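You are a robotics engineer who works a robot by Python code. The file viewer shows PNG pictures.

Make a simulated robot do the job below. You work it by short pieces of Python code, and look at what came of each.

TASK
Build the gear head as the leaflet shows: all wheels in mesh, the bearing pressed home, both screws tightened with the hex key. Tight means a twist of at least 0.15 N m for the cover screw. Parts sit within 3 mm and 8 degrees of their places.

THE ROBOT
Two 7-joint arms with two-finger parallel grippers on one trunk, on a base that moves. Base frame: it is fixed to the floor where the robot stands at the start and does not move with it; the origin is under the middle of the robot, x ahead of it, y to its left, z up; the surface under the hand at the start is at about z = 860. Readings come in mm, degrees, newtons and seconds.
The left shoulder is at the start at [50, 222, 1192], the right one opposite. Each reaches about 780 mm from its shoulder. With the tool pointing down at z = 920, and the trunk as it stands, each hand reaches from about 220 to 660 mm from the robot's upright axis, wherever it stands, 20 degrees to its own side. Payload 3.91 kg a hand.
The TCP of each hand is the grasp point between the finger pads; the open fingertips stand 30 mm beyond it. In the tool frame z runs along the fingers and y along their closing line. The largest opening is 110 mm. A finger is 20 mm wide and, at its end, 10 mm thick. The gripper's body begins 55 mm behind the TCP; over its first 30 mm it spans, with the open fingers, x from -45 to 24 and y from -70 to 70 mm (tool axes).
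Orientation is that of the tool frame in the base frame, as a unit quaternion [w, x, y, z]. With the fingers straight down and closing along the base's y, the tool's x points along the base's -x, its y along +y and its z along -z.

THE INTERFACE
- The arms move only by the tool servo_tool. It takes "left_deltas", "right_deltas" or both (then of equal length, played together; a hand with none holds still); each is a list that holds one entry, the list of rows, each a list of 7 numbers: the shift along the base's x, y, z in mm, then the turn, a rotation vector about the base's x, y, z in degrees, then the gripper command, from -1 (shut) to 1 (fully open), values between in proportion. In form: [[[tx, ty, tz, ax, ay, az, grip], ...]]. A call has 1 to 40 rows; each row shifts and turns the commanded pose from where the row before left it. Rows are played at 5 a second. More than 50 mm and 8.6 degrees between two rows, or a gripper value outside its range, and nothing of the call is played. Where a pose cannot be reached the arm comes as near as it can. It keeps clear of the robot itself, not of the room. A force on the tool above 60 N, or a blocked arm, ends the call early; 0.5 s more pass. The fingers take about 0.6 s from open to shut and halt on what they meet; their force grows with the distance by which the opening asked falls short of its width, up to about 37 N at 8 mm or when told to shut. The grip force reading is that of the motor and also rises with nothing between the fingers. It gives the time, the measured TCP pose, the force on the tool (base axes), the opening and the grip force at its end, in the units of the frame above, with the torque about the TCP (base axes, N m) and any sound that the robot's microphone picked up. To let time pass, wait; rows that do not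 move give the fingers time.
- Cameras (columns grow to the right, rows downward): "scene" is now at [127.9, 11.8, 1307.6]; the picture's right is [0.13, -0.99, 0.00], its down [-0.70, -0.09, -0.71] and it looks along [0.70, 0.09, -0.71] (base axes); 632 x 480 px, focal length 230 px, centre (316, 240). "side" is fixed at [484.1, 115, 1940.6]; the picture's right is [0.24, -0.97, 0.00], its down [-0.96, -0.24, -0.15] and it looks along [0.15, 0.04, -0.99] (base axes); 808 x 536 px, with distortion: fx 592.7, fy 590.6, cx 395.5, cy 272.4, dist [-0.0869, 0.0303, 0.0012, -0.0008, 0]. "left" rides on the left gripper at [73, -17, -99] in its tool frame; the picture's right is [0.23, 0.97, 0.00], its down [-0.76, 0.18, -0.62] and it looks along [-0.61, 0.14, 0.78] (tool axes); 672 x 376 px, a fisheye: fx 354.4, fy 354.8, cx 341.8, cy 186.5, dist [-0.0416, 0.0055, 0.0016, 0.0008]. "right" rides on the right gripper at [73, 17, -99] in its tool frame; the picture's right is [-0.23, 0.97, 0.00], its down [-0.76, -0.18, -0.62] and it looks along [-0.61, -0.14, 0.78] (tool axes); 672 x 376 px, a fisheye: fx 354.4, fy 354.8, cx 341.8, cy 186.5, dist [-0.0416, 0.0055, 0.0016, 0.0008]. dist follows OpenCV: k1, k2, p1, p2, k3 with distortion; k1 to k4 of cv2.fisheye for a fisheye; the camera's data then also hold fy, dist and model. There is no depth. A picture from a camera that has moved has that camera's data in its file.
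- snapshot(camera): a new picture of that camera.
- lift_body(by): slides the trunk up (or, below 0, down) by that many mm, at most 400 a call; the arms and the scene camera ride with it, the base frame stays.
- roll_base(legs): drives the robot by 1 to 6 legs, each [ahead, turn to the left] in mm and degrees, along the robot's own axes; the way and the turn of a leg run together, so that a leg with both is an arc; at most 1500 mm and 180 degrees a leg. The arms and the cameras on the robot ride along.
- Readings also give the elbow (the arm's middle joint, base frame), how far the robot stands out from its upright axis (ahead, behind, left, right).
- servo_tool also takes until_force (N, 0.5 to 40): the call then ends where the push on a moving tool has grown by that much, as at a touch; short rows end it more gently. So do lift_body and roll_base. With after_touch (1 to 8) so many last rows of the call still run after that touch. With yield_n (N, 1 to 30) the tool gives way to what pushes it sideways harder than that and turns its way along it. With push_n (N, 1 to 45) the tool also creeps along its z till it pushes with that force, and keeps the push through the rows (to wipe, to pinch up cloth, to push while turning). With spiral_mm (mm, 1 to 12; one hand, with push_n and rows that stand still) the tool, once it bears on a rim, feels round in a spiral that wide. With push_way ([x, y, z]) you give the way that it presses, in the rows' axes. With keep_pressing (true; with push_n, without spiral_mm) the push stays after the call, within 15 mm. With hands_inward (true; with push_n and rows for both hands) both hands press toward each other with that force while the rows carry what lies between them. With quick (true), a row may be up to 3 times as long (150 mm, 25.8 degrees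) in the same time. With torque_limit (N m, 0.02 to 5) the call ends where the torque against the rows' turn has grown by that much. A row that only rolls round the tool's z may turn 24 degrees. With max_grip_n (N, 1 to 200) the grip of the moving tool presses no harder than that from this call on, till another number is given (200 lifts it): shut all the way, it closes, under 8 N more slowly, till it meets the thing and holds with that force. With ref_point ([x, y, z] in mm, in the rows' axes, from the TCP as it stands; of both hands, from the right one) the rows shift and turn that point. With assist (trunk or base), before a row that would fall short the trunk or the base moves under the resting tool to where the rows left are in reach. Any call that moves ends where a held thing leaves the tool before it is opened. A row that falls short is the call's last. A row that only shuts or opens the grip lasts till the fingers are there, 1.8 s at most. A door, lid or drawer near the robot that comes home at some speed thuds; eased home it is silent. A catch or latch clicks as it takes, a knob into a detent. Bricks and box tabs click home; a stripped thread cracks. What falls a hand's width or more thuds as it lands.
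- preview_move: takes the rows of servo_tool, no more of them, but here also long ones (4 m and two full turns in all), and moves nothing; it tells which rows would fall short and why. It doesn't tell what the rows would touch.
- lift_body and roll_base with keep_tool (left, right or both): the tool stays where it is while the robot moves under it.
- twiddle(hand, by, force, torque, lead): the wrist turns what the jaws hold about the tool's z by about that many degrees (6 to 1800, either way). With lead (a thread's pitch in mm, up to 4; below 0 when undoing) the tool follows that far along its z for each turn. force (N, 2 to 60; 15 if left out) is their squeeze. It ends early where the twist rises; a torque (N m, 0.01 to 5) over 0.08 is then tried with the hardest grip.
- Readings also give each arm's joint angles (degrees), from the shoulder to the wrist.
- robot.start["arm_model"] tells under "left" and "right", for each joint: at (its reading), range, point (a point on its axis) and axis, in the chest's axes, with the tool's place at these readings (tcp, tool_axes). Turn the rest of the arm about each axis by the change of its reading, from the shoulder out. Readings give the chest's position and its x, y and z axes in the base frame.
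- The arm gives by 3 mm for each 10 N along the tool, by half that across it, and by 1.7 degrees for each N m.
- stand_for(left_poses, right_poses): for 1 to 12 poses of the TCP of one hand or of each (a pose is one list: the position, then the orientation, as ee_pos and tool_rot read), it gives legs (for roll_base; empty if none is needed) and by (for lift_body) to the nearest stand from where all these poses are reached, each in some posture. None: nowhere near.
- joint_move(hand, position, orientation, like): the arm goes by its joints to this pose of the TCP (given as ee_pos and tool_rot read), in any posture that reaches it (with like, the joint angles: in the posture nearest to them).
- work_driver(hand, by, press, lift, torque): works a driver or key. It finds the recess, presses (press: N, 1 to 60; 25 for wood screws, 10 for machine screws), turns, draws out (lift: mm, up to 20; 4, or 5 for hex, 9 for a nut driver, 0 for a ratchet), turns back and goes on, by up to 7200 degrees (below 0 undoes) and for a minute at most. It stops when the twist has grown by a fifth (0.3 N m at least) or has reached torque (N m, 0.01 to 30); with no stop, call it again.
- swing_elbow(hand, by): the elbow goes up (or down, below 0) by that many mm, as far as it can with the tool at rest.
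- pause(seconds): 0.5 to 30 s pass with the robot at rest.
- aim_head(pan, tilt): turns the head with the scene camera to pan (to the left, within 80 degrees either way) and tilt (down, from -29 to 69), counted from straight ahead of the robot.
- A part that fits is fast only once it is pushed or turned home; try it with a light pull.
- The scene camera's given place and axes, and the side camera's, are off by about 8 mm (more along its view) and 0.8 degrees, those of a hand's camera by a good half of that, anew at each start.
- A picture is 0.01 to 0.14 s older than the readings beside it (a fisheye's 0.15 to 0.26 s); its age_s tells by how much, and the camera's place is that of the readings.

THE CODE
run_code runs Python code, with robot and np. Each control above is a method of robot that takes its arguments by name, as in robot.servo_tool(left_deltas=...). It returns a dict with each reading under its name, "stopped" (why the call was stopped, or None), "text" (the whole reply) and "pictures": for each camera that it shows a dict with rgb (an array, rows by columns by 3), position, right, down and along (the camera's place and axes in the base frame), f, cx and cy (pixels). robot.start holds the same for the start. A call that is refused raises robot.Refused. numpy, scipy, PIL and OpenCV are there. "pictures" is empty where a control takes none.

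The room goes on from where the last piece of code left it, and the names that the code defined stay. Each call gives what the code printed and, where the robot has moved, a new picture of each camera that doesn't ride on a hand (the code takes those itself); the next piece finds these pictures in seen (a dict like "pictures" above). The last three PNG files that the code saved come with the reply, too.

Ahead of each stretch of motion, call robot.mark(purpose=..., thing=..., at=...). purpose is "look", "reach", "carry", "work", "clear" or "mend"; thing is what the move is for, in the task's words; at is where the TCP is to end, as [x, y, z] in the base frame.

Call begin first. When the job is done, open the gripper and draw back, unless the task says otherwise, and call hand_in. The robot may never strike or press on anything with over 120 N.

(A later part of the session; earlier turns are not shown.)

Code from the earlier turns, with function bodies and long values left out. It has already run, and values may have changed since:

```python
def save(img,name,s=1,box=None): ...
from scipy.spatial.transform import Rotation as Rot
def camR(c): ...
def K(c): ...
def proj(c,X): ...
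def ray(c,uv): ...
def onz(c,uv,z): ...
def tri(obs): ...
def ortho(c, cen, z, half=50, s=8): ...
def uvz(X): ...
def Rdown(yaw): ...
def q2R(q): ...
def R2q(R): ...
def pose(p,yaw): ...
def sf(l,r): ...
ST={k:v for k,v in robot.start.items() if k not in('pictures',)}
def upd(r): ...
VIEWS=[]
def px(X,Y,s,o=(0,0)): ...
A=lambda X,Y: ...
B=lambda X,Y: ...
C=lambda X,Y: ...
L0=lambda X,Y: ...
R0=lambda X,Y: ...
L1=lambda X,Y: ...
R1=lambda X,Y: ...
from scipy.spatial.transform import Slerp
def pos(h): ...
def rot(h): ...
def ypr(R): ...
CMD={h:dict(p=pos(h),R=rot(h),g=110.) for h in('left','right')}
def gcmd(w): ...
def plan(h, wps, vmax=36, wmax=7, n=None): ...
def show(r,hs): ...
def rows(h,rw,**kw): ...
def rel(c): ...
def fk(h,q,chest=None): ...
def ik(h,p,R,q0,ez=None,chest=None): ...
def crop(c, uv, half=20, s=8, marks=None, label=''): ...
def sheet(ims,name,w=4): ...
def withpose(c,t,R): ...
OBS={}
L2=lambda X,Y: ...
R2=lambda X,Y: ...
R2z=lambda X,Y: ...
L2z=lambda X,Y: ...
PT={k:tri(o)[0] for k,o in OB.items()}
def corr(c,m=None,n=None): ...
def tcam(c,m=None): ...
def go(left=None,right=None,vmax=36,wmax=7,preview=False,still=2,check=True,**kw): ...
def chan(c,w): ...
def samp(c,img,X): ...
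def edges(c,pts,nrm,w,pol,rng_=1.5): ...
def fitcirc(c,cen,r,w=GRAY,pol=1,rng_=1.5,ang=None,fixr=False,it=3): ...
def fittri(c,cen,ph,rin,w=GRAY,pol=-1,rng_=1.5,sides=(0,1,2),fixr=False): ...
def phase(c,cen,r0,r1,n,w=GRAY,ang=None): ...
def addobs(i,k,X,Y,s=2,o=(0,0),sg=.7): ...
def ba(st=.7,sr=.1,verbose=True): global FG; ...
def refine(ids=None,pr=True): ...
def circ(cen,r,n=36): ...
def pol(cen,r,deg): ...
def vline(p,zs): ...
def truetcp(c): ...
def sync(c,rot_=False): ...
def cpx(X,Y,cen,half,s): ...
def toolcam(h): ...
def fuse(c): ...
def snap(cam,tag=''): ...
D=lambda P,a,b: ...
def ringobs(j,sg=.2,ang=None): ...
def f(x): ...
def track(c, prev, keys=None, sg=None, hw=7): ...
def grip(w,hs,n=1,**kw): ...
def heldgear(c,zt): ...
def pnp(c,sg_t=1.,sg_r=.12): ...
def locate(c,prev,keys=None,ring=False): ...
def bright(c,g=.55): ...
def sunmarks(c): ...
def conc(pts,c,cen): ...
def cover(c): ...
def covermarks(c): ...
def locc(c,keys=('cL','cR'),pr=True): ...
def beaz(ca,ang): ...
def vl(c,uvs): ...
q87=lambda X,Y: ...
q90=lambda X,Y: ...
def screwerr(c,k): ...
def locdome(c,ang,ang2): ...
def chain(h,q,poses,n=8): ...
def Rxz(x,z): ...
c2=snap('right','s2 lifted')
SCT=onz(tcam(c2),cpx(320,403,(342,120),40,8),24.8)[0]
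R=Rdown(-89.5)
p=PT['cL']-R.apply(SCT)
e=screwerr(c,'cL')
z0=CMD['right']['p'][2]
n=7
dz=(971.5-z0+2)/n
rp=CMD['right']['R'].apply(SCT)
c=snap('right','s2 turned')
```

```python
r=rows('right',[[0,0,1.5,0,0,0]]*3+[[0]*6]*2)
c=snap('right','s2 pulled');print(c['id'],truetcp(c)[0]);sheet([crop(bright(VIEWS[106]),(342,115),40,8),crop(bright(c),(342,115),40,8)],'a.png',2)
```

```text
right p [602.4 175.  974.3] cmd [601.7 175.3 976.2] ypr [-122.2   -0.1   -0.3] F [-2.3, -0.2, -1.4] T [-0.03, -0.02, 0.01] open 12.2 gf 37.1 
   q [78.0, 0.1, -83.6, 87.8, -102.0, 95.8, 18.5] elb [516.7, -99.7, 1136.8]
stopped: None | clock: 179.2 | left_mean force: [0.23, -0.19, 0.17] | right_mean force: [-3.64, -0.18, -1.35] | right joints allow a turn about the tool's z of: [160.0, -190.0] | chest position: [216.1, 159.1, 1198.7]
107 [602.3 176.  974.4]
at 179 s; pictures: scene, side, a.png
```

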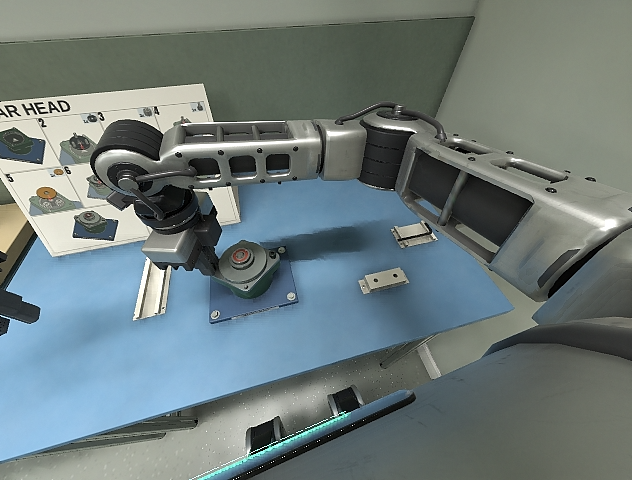

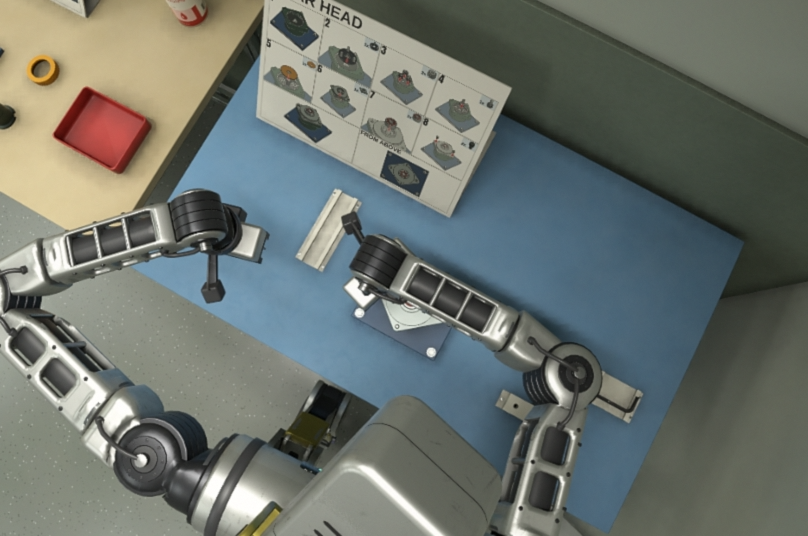

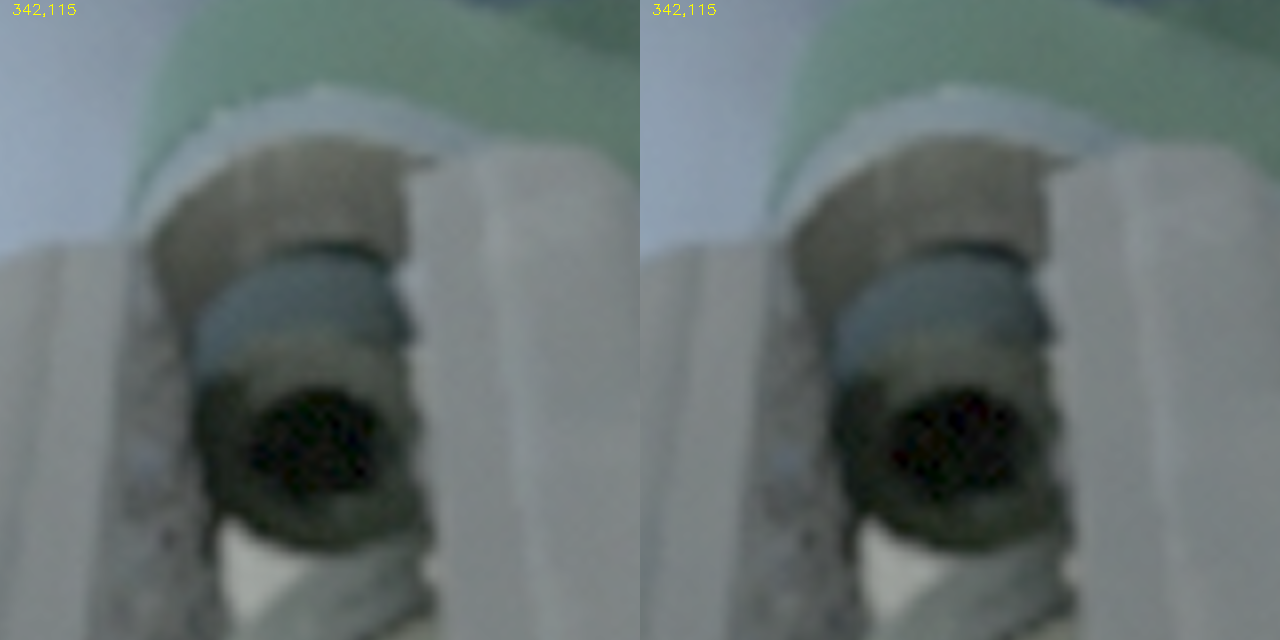

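```python
r=rows('right',[[0,0,1.1,0,0,0]]*2+[[0]*6]*2)
cs=snap('scene');cd=snap('side')
K=np.array([512,-262,874.])
ims=[]
for v in (cs,cd,VIEWS[100],VIEWS[90],VIEWS[92],VIEWS[103]):
    ims.append(ortho(corr(v),K,874.,70,4))
sheet(ims,'a.png',3)
print([(j,k) for j,k in OBS if k.startswith('key')])
```

```text
right p [602.4 175.  974.3] cmd [601.7 175.3 978.4] ypr [-122.2   -0.1   -0.3] F [-1.5, 1.8, -6.6] T [0.05, -0.04, -0.02] open 12.2 gf 37.0 
   q [78.0, 0.2, -83.6, 88.0, -102.0, 95.7, 18.6] elb [516.7, -99.7, 1136.8]
stopped: None | clock: 180.1 | left_mean force: [0.34, -0.38, 0.0] | right_mean force: [-2.02, 2.03, -6.14] | right joints allow a turn about the tool's z of: [160.0, -190.0] | chest position: [216.5, 159.7, 1199.1]
[]
at 180 s; pictures: scene, side, a.png
```

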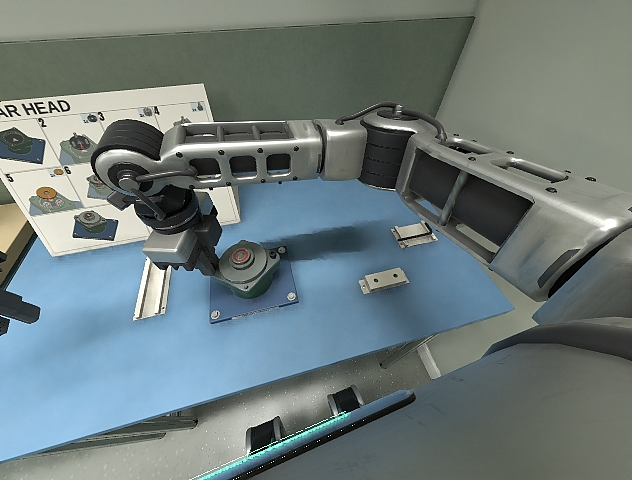

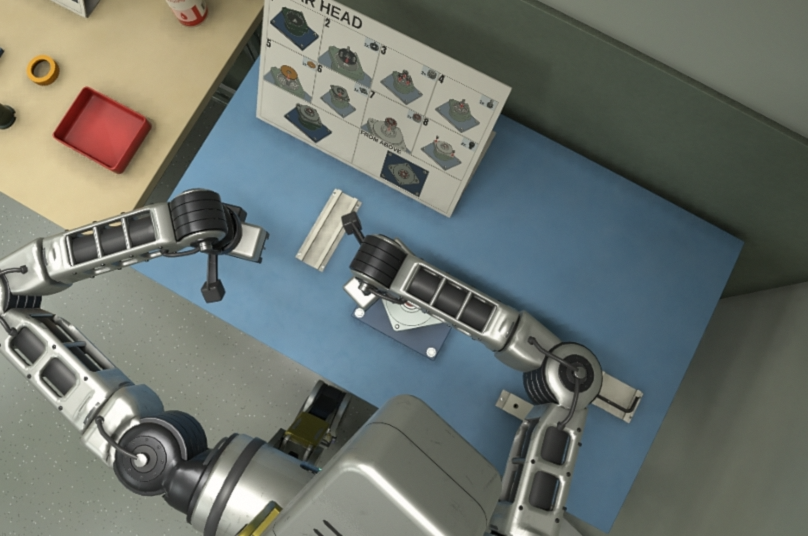

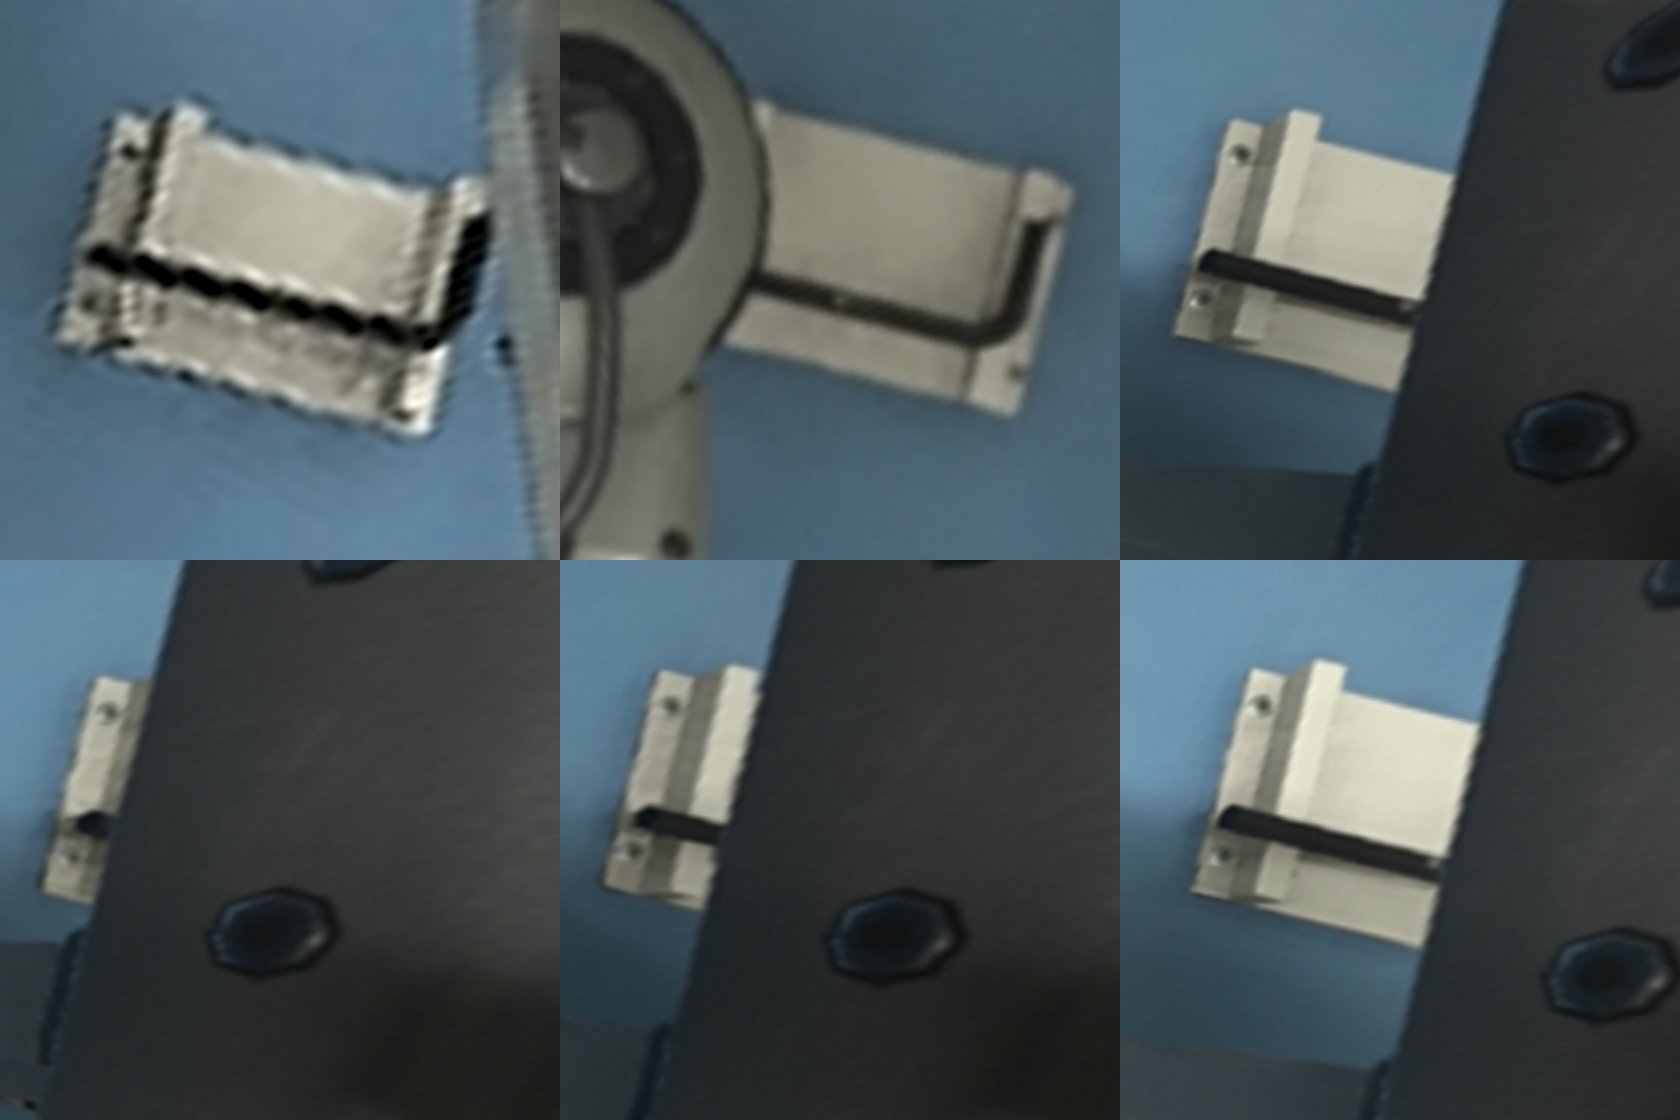

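```python
robot.mark(purpose='clear',thing='second screw',at=[602,175,1010])
rows('right',[[0,0,-2.5,0,0,0,0],[0,0,0,0,0,0,18],[0,0,5,0,0,0,18],[0,0,10,0,0,0,18]])
robot.mark(purpose='reach',thing='hex key',at=[509.1,-248.6,896])
go(right=[([598,160,1015],-120,20),([565,20,1015],-113,22),([515,-220,965],-105,22),([509.1,-248.6,925],-104.7,22)])
c=snap('right','pre key');print(c['id'],truetcp(c)[0]);save(c['rgb'],'a.png',2)
```

```text
right p [603.7 176.1 989.5] cmd [601.7 175.3 990.9] ypr [-122.1    0.1    0.1] F [-0.9, 0.6, -0.1] T [0.01, -0.02, 0.0] open 17.9 gf 0.1 
   q [79.6, 0.0, -82.3, 88.4, -100.7, 97.2, 19.1] elb [517.3, -100.2, 1149.0]
stopped: None | clock: 181.5 | right joints allow a turn about the tool's z of: [160.0, -190.0] | chest position: [216.4, 159.5, 1199.1]
right p [ 509.8 -252.2  924.1] cmd [ 509.1 -248.6  925. ] ypr [-104.3   -0.1    0.1] F [-0.1, 0.3, -0.7] T [0.01, 0.0, -0.01] open 21.1 gf 0.1 
   q [67.8, 78.3, -81.0, 115.3, -99.6, 80.4, -48.3] elb [251.1, -364.9, 1165.4]
stopped: None | clock: 185.2 | left_mean force: [-0.09, -0.24, 0.25] | right_mean force: [-0.3, -0.58, 0.43] | right joints allow a turn about the tool's z of: [220.0, -120.0] | chest position: [216.7, 158.8, 1192.5]
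110 [ 509.6 -250.1  923.9]
at 185 s; pictures: scene, side, a.png
```

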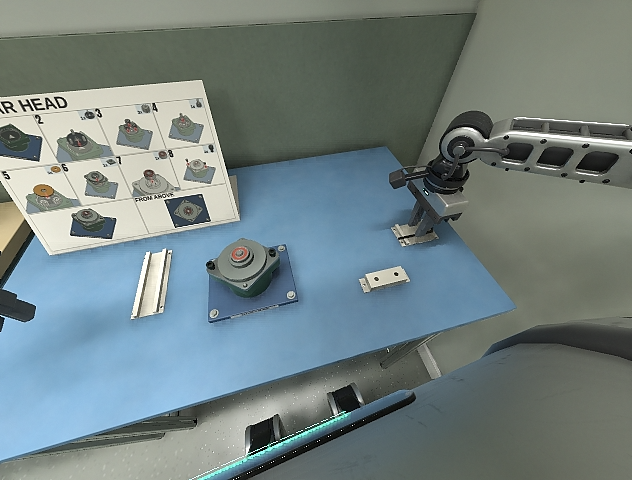

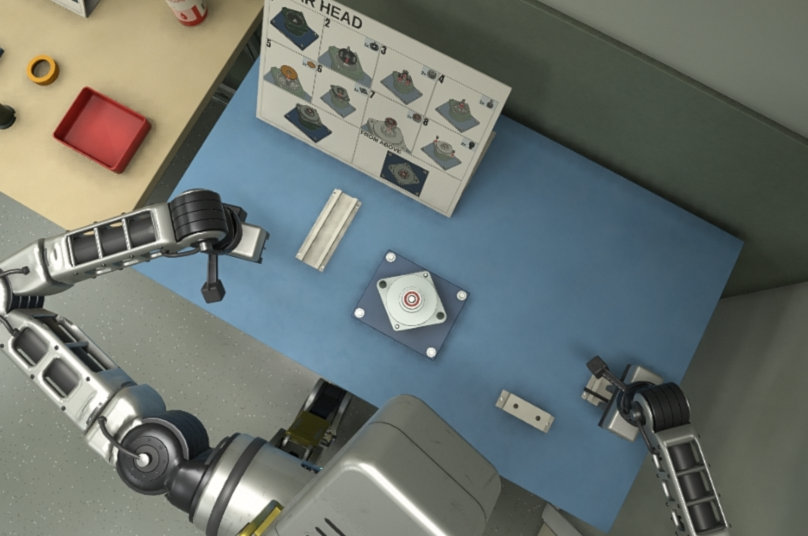

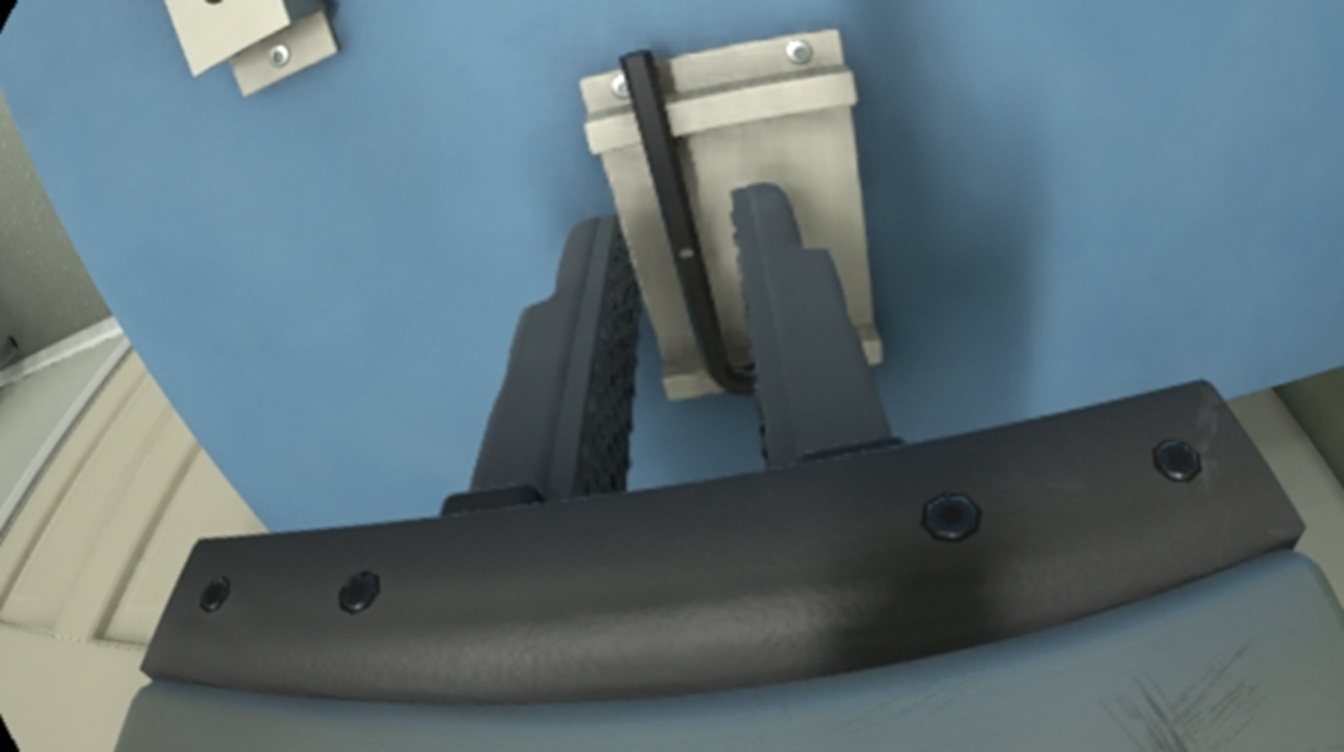

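```python
c=VIEWS[110]
sheet([crop(bright(c),(322,45),36,8),crop(bright(c),(343,126),36,8),crop(bright(c),(358,180),36,8),crop(bright(c),(400,40),36,8),crop(bright(VIEWS[100]),(510,160),36,8),crop(bright(VIEWS[100]),(545,160),36,8)],'a.png',3)
```

```text
at 185 s; pictures: a.png
```

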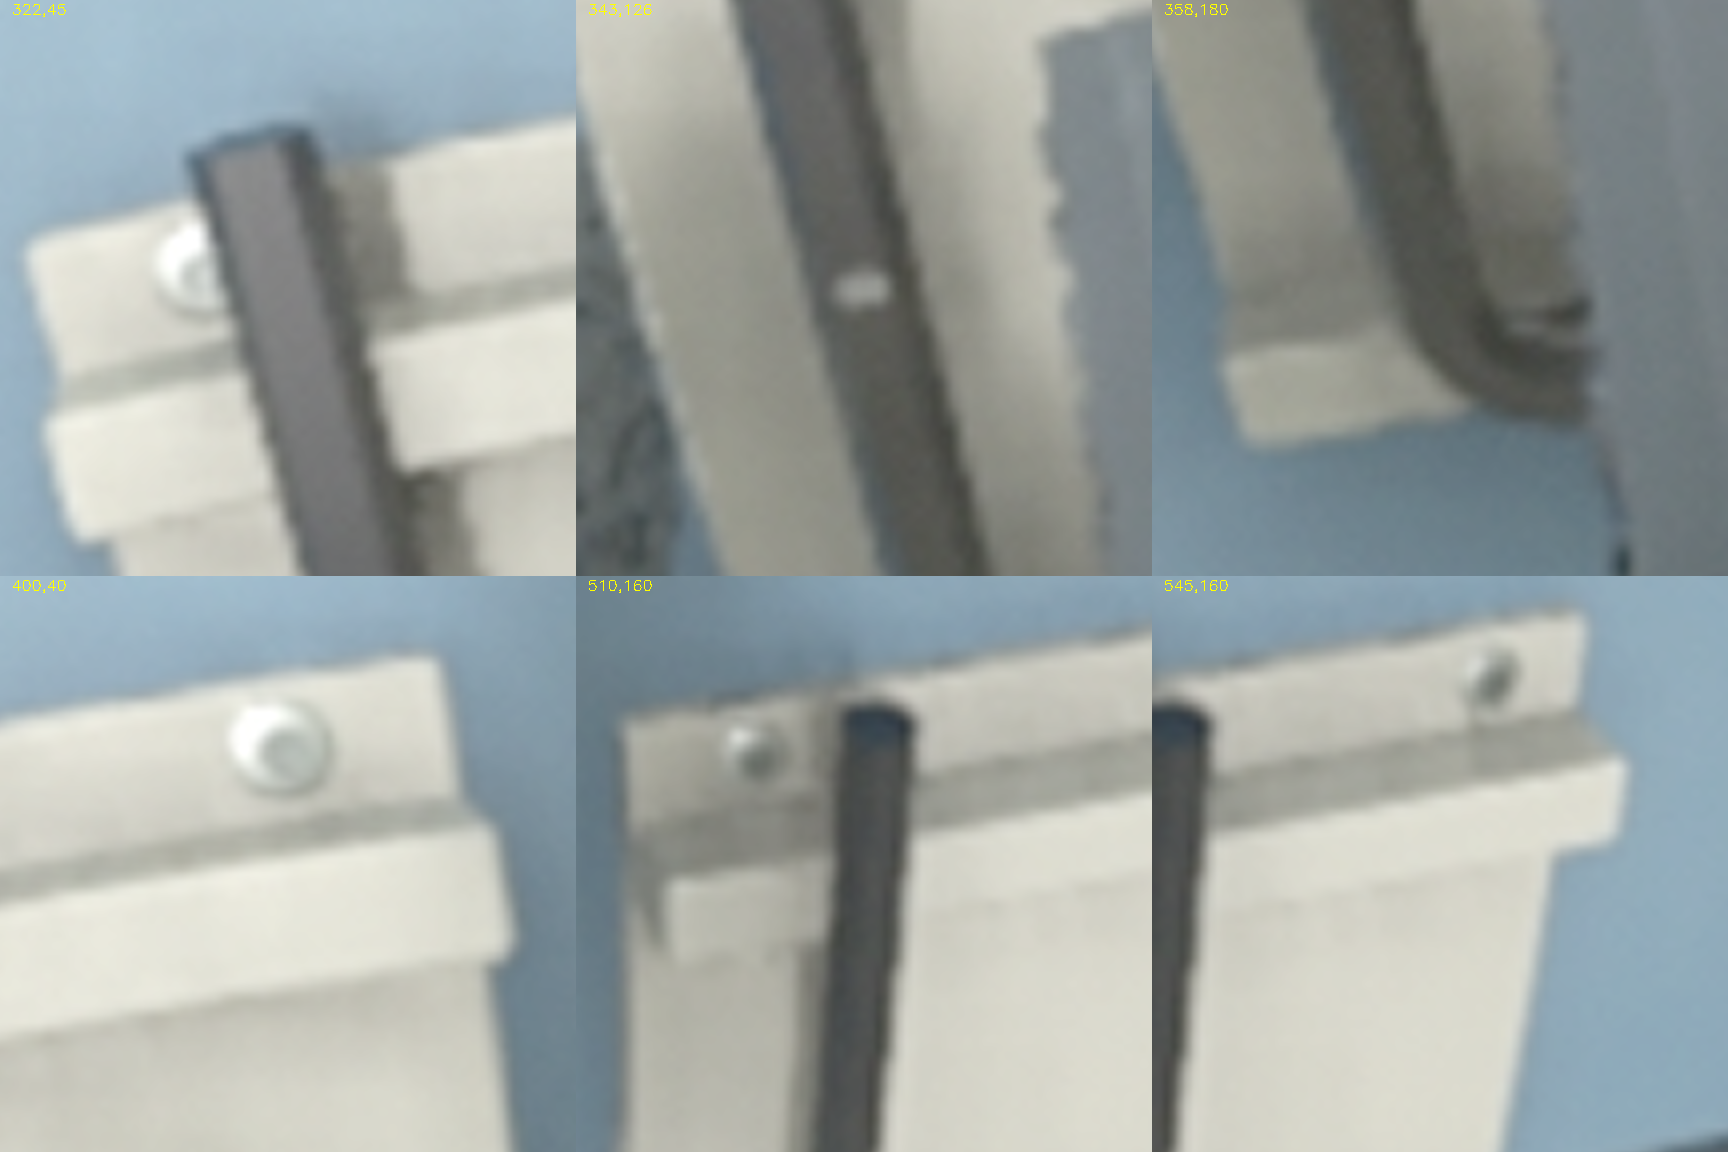

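```python
ca=corr(VIEWS[110]);cb=corr(VIEWS[100])
F={'tip':(cpx(247,137,(322,45),36,8),cpx(878-576,725-576,(510,160),36,8)),
'baseN':(cpx(25,240,(322,45),36,8),cpx(622-576,720-576,(510,160),36,8)),
'railN':(cpx(44,420,(322,45),36,8),cpx(664-576,880-576,(510,160),36,8)),
'baseF':(cpx(441,655-576,(400,40),36,8),cpx(1586-1152,610-576,(545,160),36,8)),
'railF':(cpx(498,822-576,(400,40),36,8),cpx(1627-1152,760-576,(545,160),36,8))}
for k,(a,b) in F.items(): print(k,tri([(ca,a),(cb,b)]))
p,R=truetcp(c)
for XY,cen in(((249,145),(322,45)),((352,560),(322,45)),((862-576,285),(343,126)),((1400-1152,150),(358,180))):
    X=onz(ca,cpx(*XY,cen,36,8),874.)[0];print(X,R.inv().apply(X-p))
for XY,cen in(((78,543),(322,45)),((516,955-576),(400,40)),((1222-1152,355),(358,180)),((1245-1152,445),(358,180))):
    X=onz(ca,cpx(*XY,cen,36,8),871.)[0];print('rail',X,R.inv().apply(X-p))
```

```text
Traceback (most recent call last):
  File "code94", line 7, in <module>
    for k,(a,b) in F.items(): print(k,tri([(ca,a),(cb,b)]))
                                      ~~~^^^^^^^^^^^^^^^^^
  File "code2", line 32, in tri
    d=ray(c,uv)[0];M=np.eye(3)-np.outer(d,d);A+=M;b+=M@c['position']
      ~~~^^^^^^
  File "code2", line 22, in ray
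    if m=='fisheye': n=cv2.fisheye.undistortPoints(uv,K(c),np.array(c['dist'],float))
                                                      ~^^^
TypeError: 'numpy.ndarray' object is not callable
at 185 s; pictures: none, as the robot has not moved
```

```python
import linecache,re,ast
defs={}
for i in range(1,100):
    src=''.join(linecache.getlines(f'code{i}'))
    try: t=ast.parse(src)
    except Exception: continue
    for nd in t.body:
        if isinstance(nd,ast.FunctionDef): defs[nd.name]=ast.get_source_segment(src,nd)
bad=[k for k in defs if not callable(globals().get(k))];print(bad,list(defs))
exec(defs['K'],globals())
for k,(a,b) in F.items(): print(k,tri([(ca,a),(cb,b)]))
p,R=truetcp(c)
for XY,cen in(((249,145),(322,45)),((352,560),(322,45)),((862-576,285),(343,126)),((1400-1152,150),(358,180))):
    X=onz(ca,cpx(*XY,cen,36,8),874.)[0];print(X,R.inv().apply(X-p))
for XY,cen in(((78,543),(322,45)),((516,955-576),(400,40)),((1222-1152,355),(358,180)),((1245-1152,445),(358,180))):
    X=onz(ca,cpx(*XY,cen,36,8),871.)[0];print('rail',X,R.inv().apply(X-p))
```

```text
['K'] ['save', 'camR', 'K', 'proj', 'ray', 'onz', 'tri', 'ortho', 'uvz', 'Rdown', 'q2R', 'R2q', 'pose', 'sf', 'upd', 'snap', 'px', 'pos', 'rot', 'ypr', 'gcmd', 'plan', 'show', 'go', 'rows', 'rel', 'fk', 'ik', 'crop', 'sheet', 'toolcam', 'withpose', 'corr', 'tcam', 'ba', 'chan', 'samp', 'edges', 'fitcirc', 'fittri', 'phase', 'addobs', 'refine', 'circ', 'pol', 'vline', 'truetcp', 'sync', 'cpx', 'fuse', 'f', 'ringobs', 'track', 'locate', 'grip', 'heldgear', 'pnp', 'bright', 'sunmarks', 'conc', 'cover', 'covermarks', 'locc', 'beaz', 'vl', 'screwerr', 'locdome', 'chain', 'Rxz']
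tip (array([ 516.7, -214.6,  873.6]), [array([ 0.2, -0.4]), array([-0.2,  0.3])])
baseN (array([ 500.4, -216.3,  859.4]), [array([ 0.2, -0.4]), array([-0.2,  0.3])])
railN (array([ 498.4, -224.3,  869. ]), [array([ 0.3, -0.6]), array([-0.2,  0.4])])
baseF (array([ 558.8, -231.4,  860.4]), [array([ 0.5, -0.7]), array([-0.4,  0.5])])
railF (array([ 556.6, -239. ,  870.1]), [array([ 0.2, -0.4]), array([-0.2,  0.2])])
[ 516.5 -215.1  874. ] [35.7 -2.  49.9]
[ 510.1 -238.5  874. ] [11.4 -2.5 49.9]
[ 504.3 -261.9  874. ] [-12.7  -2.3  49.9]
[ 499.2 -283.1  874. ] [-34.5  -2.   50. ]
rail [ 496.6 -231.3  871. ] [ 15.  -17.3  52.9]
rail [ 554.3 -246.4  871. ] [14.7 42.3 53. ]
rail [ 480.4 -294.7  871. ] [-50.3 -17.4  53. ]
rail [ 478.  -302.4  871. ] [-58.5 -17.8  53. ]
at 185 s; pictures: none, as the robot has not moved
```

```python
sync(c,True);KG=p+R.apply([0,-2.2,0]);KG[2]=896;print(KG)
go(right=[([*KG[:2],912],-104.4,20),(KG,-104.4,20)],vmax=12,until_force=6)
c1=snap('right','key around')
grip(0,['right'],n=2,max_grip_n=22)
c2=snap('right','key gripped');print(c2['id'],truetcp(c1)[0],truetcp(c2)[0])
sheet([crop(bright(c1),(340,130),100,4),crop(bright(c2),(340,130),100,4)],'a.png',2)
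```

```text
sync right true [ 509.6 -250.1  923.9] [-104.3   -0.     0.1] cmd was [ 509.1 -248.6  925. ] [-104.7    0.     0. ]
[ 507.5 -249.6  896. ]
right p [ 508.9 -248.5  896. ] cmd [ 507.5 -249.6  896. ] ypr [-104.3   -0.1    0.1] F [0.3, -0.5, 0.0] T [0.0, 0.0, 0.02] open 21.1 gf 0.0 
   q [64.6, 77.2, -82.8, 114.2, -102.6, 76.4, -47.6] elb [251.1, -363.5, 1158.0]
stopped: None | clock: 187.0 | left_mean force: [0.05, -0.15, 0.25] | right_mean force: [-0.02, 0.42, -0.29] | right joints allow a turn about the tool's z of: [220.0, -120.0] | chest position: [216.8, 158.8, 1192.5]
right p [ 508.8 -248.4  895.9] cmd [ 507.5 -249.6  896. ] ypr [-104.8    0.3    0.2] F [-0.5, 0.0, 1.1] T [-0.03, 0.0, -0.01] open 5.8 gf 22.6 
   q [64.5, 77.5, -82.7, 114.2, -102.3, 75.9, -47.5] elb [252.3, -363.5, 1159.4]
stopped: None | clock: 188.6 | left_mean force: [-0.04, -0.28, -0.07] | right_mean force: [0.08, 0.03, -0.35] | right joints allow a turn about the tool's z of: [220.0, -120.0] | chest position: [216.8, 158.8, 1192.5]
112 [ 508.1 -248.   896. ] [ 508.9 -247.5  896.3]
at 189 s; pictures: scene, side, a.png
```

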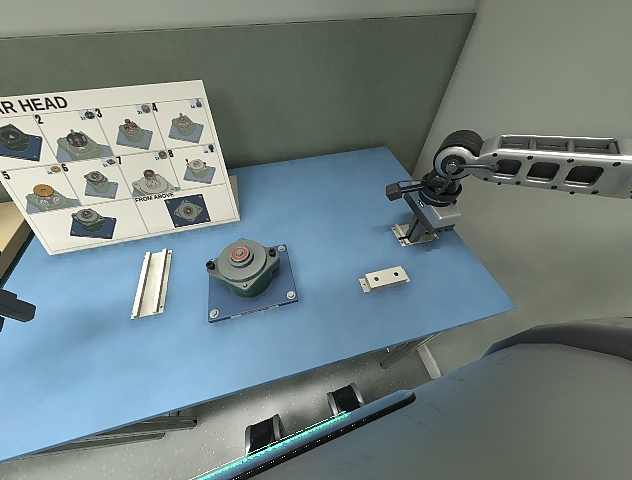

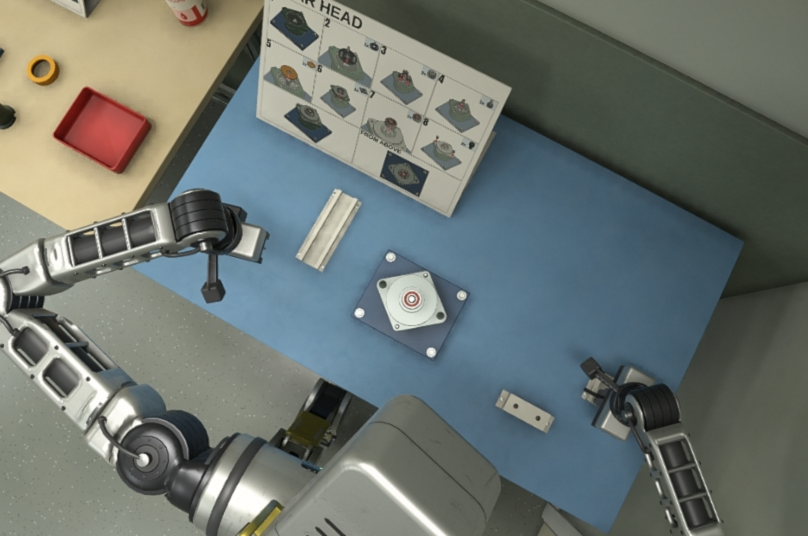

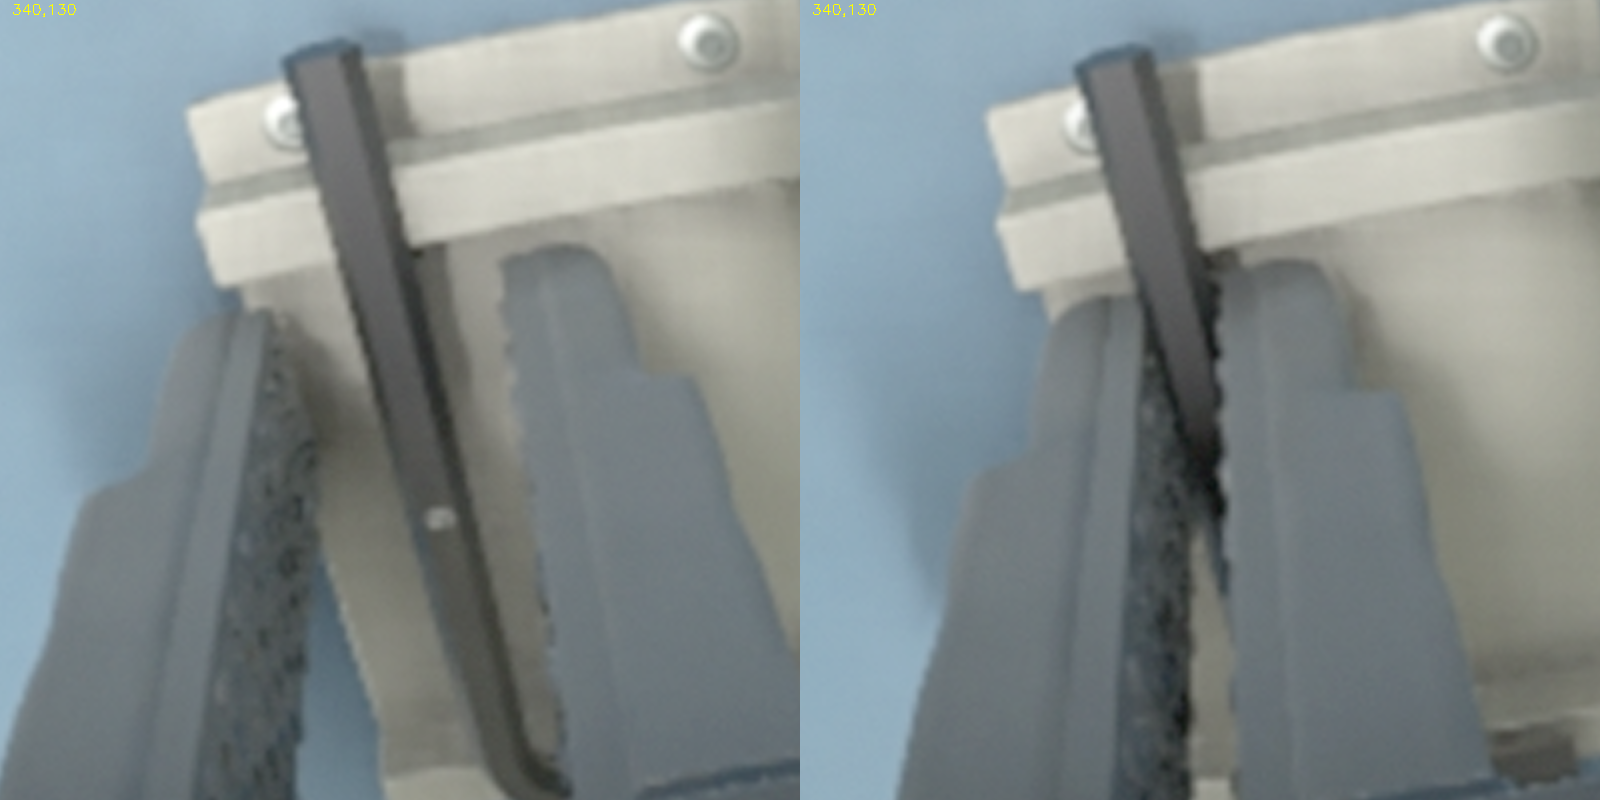

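```python
KG=np.array([508.7,-248.,896.]);KB=np.array([-58.5,0,22.]);KT=np.array([34.5,0,22.])
qR=np.array(ST['right_joint angles']);qL=np.array(ST['left_joint angles'])
def hand(P,az,el):
    a,e=np.radians([az,el]);b=np.array([np.cos(a)*np.cos(e),np.sin(a)*np.cos(e),np.sin(e)])
    zR=np.array([np.cos(a)*np.sin(e),np.sin(a)*np.sin(e),-np.cos(e)]);RR=Rxz(-b,zR)
    RL=Rxz(RR.apply([0,1,0]),-b);PL=np.array(P)+RR.apply(KB)
    return RR,RL,PL,b
for P in ([560,-60,1010],[600,-40,1020],[640,-40,1020]):
 for az in (100,120,140):
  for el in (35,50):
    RR,RL,PL,b=hand(P,az,el)
    mid=Rot.from_rotvec(np.cross([0,0,-1],[-1,0,0])*el/3,degrees=True)*Rdown(-180)
    q,e,elb,mv,mz=chain('right',qR,[(KG+[0,0,50],-110),((KG+P)/2+[0,0,40],mid),(P,RR)],4)
    q2,e2,elb2,_,mz2=chain('left',qL,[(PL+70*b,RL)],5)
    print(P,az,el,'R',q.round(),round(e),elb.round(),round(mv),'L',q2.round(),round(e2),elb2.round())
```

```text
[560, -60, 1010] 100 35 R [ 72.  59. -74. 111. -67.  77. 118.] 0 [ 347. -338. 1146.] -291 L [  74.   37.  -78.  135. -125.   51.  -57.] 0 [ 570.  488. 1127.]
[560, -60, 1010] 100 50 R [ 68.  61. -74. 105. -53.  73. 105.] 0 [ 332. -342. 1138.] -291 L [  90.   26.  -80.  125. -104.   63.  -57.] 0 [ 596.  434. 1197.]
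[560, -60, 1010] 120 35 R [ 74.  52. -74. 103. -64.  89. 100.] 0 [ 379. -320. 1143.] -291 L [  33.    5.  -57.  143. -164.  100.  -62.] 9 [475. 348. 948.]
[560, -60, 1010] 120 50 R [ 71.  51. -75.  95. -52.  90.  92.] 0 [ 377. -319. 1131.] -291 L [  94.   15.  -82.  131. -118.   79.  -22.] 0 [ 602.  375. 1213.]
[560, -60, 1010] 140 35 R [ 76.  44. -76.  96. -64. 100.  85.] 0 [ 410. -299. 1143.] -291 L [  66.   -4.  -85.  136. -163.  115.   -9.] 20 [ 565.  281. 1075.]
[560, -60, 1010] 140 50 R [ 74.  42. -77.  86. -53. 104.  79.] 0 [ 417. -290. 1131.] -291 L [  99.   -1.  -84.  126. -119.   94.    6.] 0 [ 589.  292. 1240.]
[600, -40, 1020] 100 35 R [ 74.  50. -73. 102. -68.  80. 119.] 0 [ 387. -316. 1143.] -291 L [  77.   43.  -78.  130. -113.   46.  -68.] 0 [ 561.  515. 1146.]
[600, -40, 1020] 100 50 R [ 70.  52. -72.  97. -55.  75. 107.] 0 [ 372. -322. 1131.] -291 L [ 91.  32. -79. 121. -97.  62. -68.] 0 [ 588.  461. 1201.]
[600, -40, 1020] 120 35 R [ 76.  43. -74.  93. -65.  92. 100.] 0 [ 416. -294. 1143.] -291 L [  76.   30.  -80.  141. -143.   72.  -28.] 0 [ 585.  453. 1132.]
[600, -40, 1020] 120 50 R [ 73.  43. -73.  85. -53.  92.  93.] 0 [ 414. -293. 1129.] -291 L [  94.   23.  -80.  129. -114.   74.  -31.] 0 [ 599.  417. 1215.]
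[600, -40, 1020] 140 35 R [ 78.  36. -75.  85. -65. 103.  83.] 0 [ 444. -268. 1145.] -291 L [  60.    4.  -76.  138. -164.  111.  -21.] 11 [ 563.  324. 1049.]
[600, -40, 1020] 140 50 R [ 76.  33. -76.  74. -55. 108.  78.] 0 [ 451. -257. 1133.] -291 L [  99.    8.  -83.  126. -118.   91.   -1.] 0 [ 598.  337. 1239.]
[640, -40, 1020] 100 35 R [ 75.  43. -72.  91. -69.  83. 115.] 0 [ 414. -295. 1140.] -291 L [  79.   43.  -79.  122. -105.   43.  -78.] 0 [ 562.  514. 1151.]
[640, -40, 1020] 100 50 R [ 71.  45. -71.  86. -56.  79. 105.] 0 [ 402. -301. 1125.] -291 L [ 90.  32. -79. 113. -94.  61. -77.] 0 [ 588.  462. 1198.]
[640, -40, 1020] 120 35 R [ 77.  36. -73.  81. -67.  95.  96.] 0 [ 442. -270. 1142.] -291 L [  76.   34.  -79.  135. -139.   65.  -35.] 0 [ 579.  471. 1134.]
[640, -40, 1020] 120 50 R [ 74.  35. -72.  72. -55.  97.  89.] 0 [ 442. -265. 1128.] -291 L [  93.   26.  -80.  122. -112.   71.  -39.] 0 [ 597.  430. 1209.]
[640, -40, 1020] 140 35 R [ 79.  29. -75.  72. -68. 106.  78.] 0 [ 467. -240. 1147.] -291 L [  82.   13.  -86.  134. -150.   94.   -5.] 0 [ 600.  367. 1151.]
[640, -40, 1020] 140 50 R [ 77.  25. -75.  58. -58. 113.  73.] 0 [ 477. -222. 1136.] -291 L [  97.   12.  -83.  122. -120.   87.   -9.] 0 [ 601.  359. 1228.]
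at 189 s; pictures: none, as the robot has not moved
```

```python
HP=np.array([600.,-50,1020]);RR,RL,PL,b=hand(HP,110,45)
MID=Rot.from_rotvec(np.cross([0,0,-1],[-1,0,0])*15,degrees=True)*Rdown(-180)
robot.mark(purpose='carry',thing='hex key',at=[float(x) for x in HP])
go(right=[(KG+[-1,-1,22],-104.6,0),(KG+[5,12,55],-115,0),((KG+HP)/2+[0,0,45],MID,0),(HP,RR,0)],
   left=[([585,250,1085],Slerp([0,1],Rot.concatenate([CMD['left']['R'],RL]))(.45),24),(PL+100*b,RL,24),(PL+55*b,RL,24)],vmax=24)
cl=snap('left','ho pre');cr=snap('right','ho pre');cs=snap('scene');print(cl['id']);save(bright(cl)['rgb'],'a.png',2);save(bright(cr)['rgb'],'b.png',2)
```

```text
left p [ 566.3   38.7 1083.7] cmd [ 567.2   40.  1084.7] ypr [ 20.1  -0.  -45. ] F [0.4, 0.2, 0.1] T [0.0, 0.01, -0.01] open 24.5 gf 0.0 
   q [89.6, 28.4, -83.9, 126.8, -117.2, 60.7, -44.4] elb [594.5, 442.6, 1195.1]
right p [ 601.6  -49.2 1019.9] cmd [ 600.  -50. 1020.] ypr [109.7 -44.9   0.2] F [-0.2, -0.4, 0.2] T [0.02, 0.0, 0.03] open 5.8 gf 22.6 
   q [73.8, 48.3, -74.2, 91.9, -56.7, 84.7, 101.3] elb [394.3, -310.7, 1139.2]
stopped: None | clock: 194.1 | left_mean force: [-0.3, 0.05, 0.12] | right_mean force: [0.25, 0.39, -0.37] | left joints allow a turn about the tool's z of: [210.0, -270.0] | right joints allow a turn about the tool's z of: [80.0, -280.0] | chest position: [216.8, 158.9, 1192.7]
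113
at 194 s; pictures: scene, side, a.png, b.png
```

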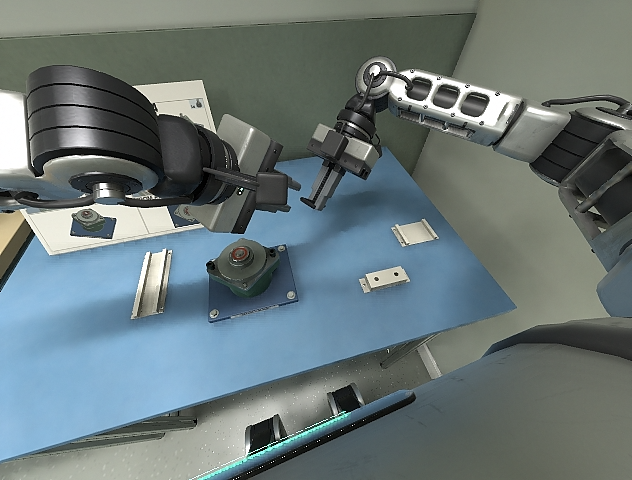

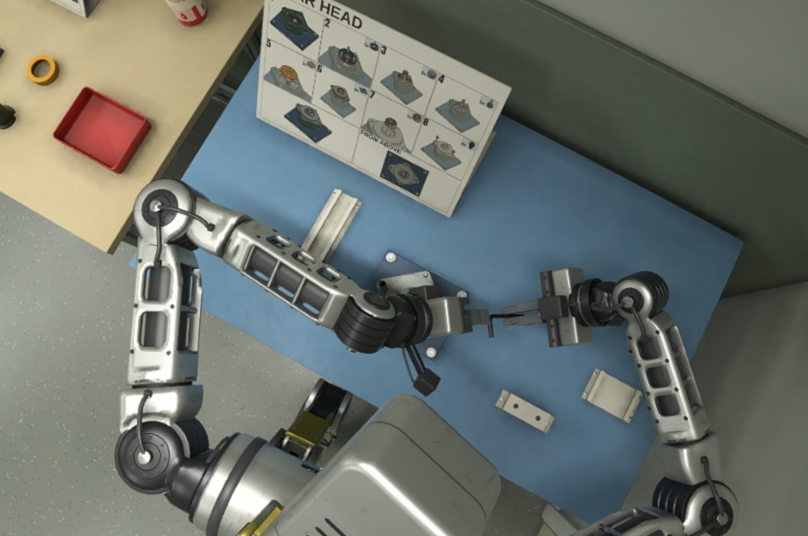

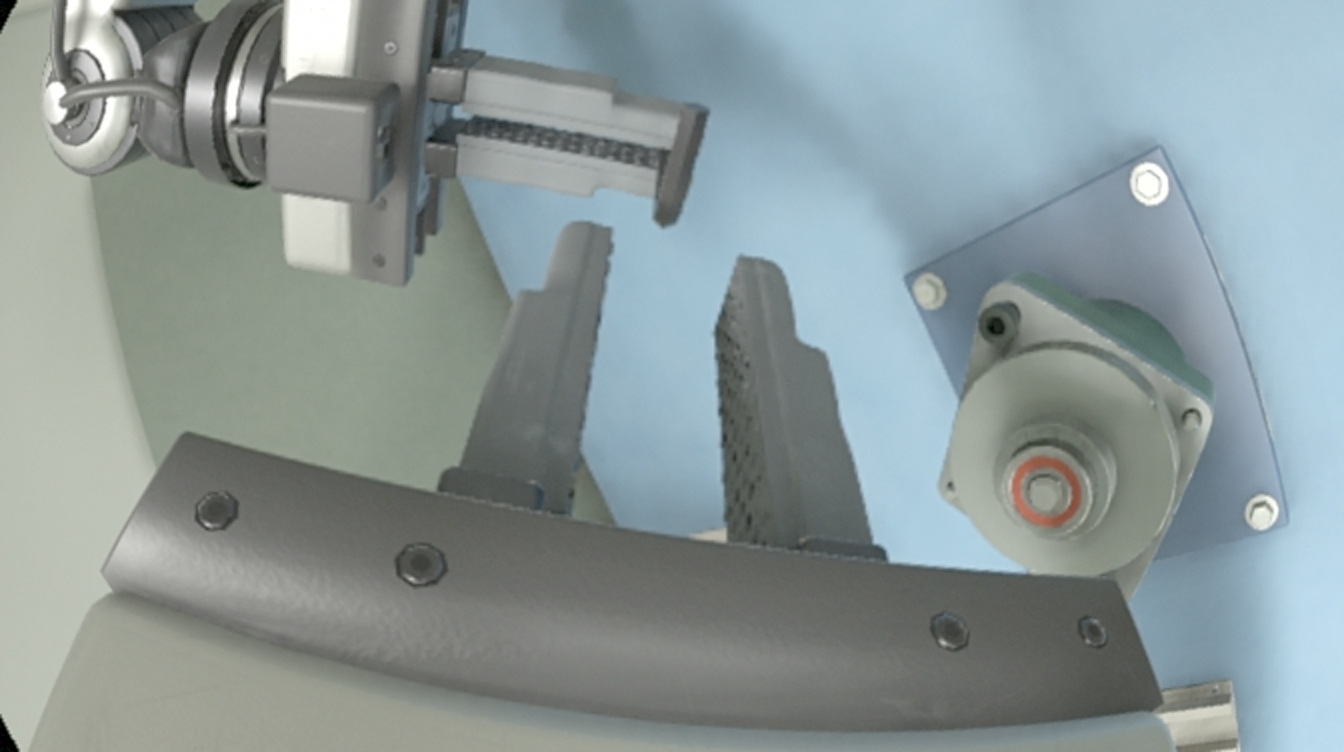

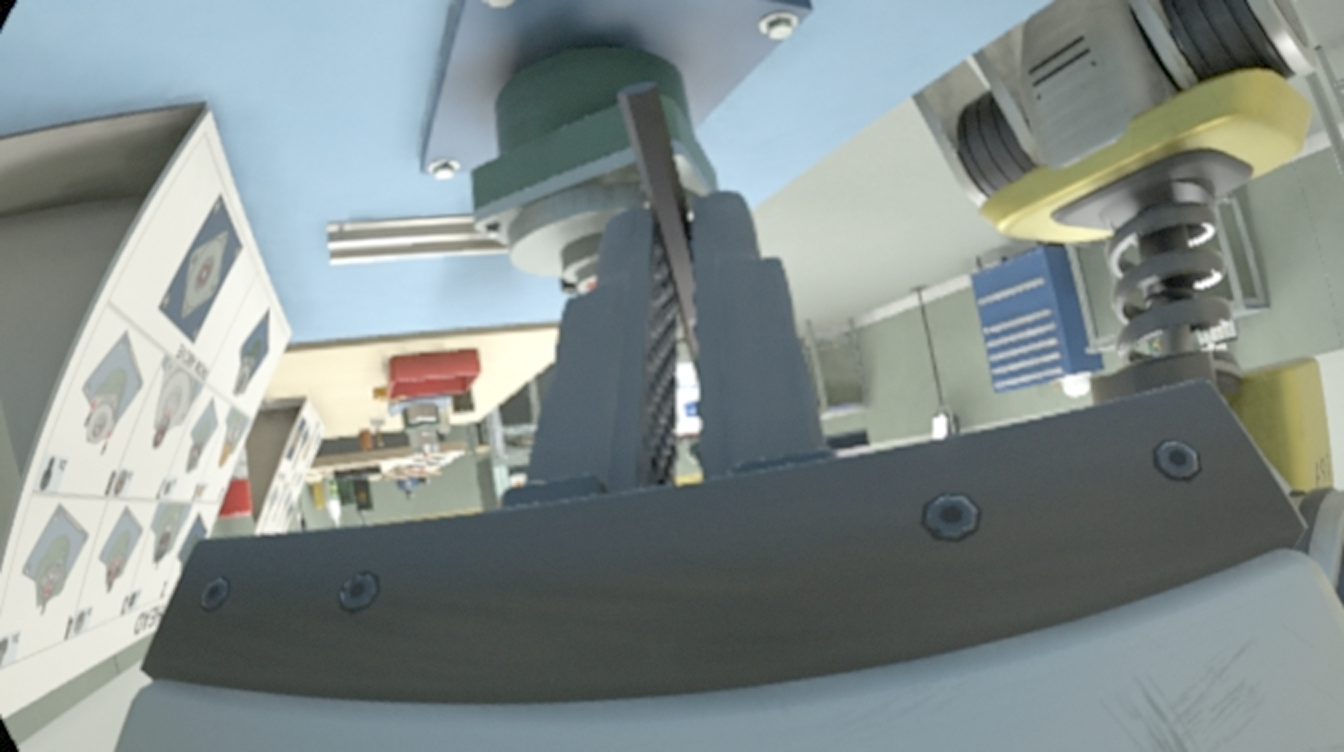

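```python
cd=snap('side')
def keyline(L=93,S=31,r=9):
    # key frame: z from bend to tip, x along short arm
    a=np.linspace(0,np.pi/2,6)
    return np.r_[[[0,0,z] for z in np.linspace(L,r,22)],np.c_[r-r*np.cos(a),0*a,r-r*np.sin(a)],[[x,0,0] for x in np.linspace(r,S,7)]]
KR=Rxz([0,1,0],[1,0,0])
pR,R_=truetcp(cr);pL,RL_=truetcp(cl)
KW=pR+R_.apply(KB+KR.apply(keyline()))
print('in left frame',RL_.inv().apply(KW[[0,21,-1]]-pL))
sheet([crop(bright(cl),(335,85),50,6,proj(corr(cl),KW)),crop(bright(cr),(330,90),60,5,proj(corr(cr),KW)),crop(cd,(495,320),30,10,np.r_[proj(corr(cd),KW),proj(corr(cd),pL+RL_.apply([[10,-12,31],[-10,-12,31],[10,12,31],[-10,12,31]]))]),crop(cs,(305,198),25,12,np.r_[proj(corr(cs),KW),proj(corr(cs),pL+RL_.apply([[10,-12,31],[-10,-12,31],[10,12,31],[-10,12,31]]))])],'a.png',2)
```

```text
in left frame [[ -3.6   0.2 148.1]
 [ -4.    0.5  64.1]
 [ 26.9   0.4  55. ]]
at 194 s; pictures: a.png
```

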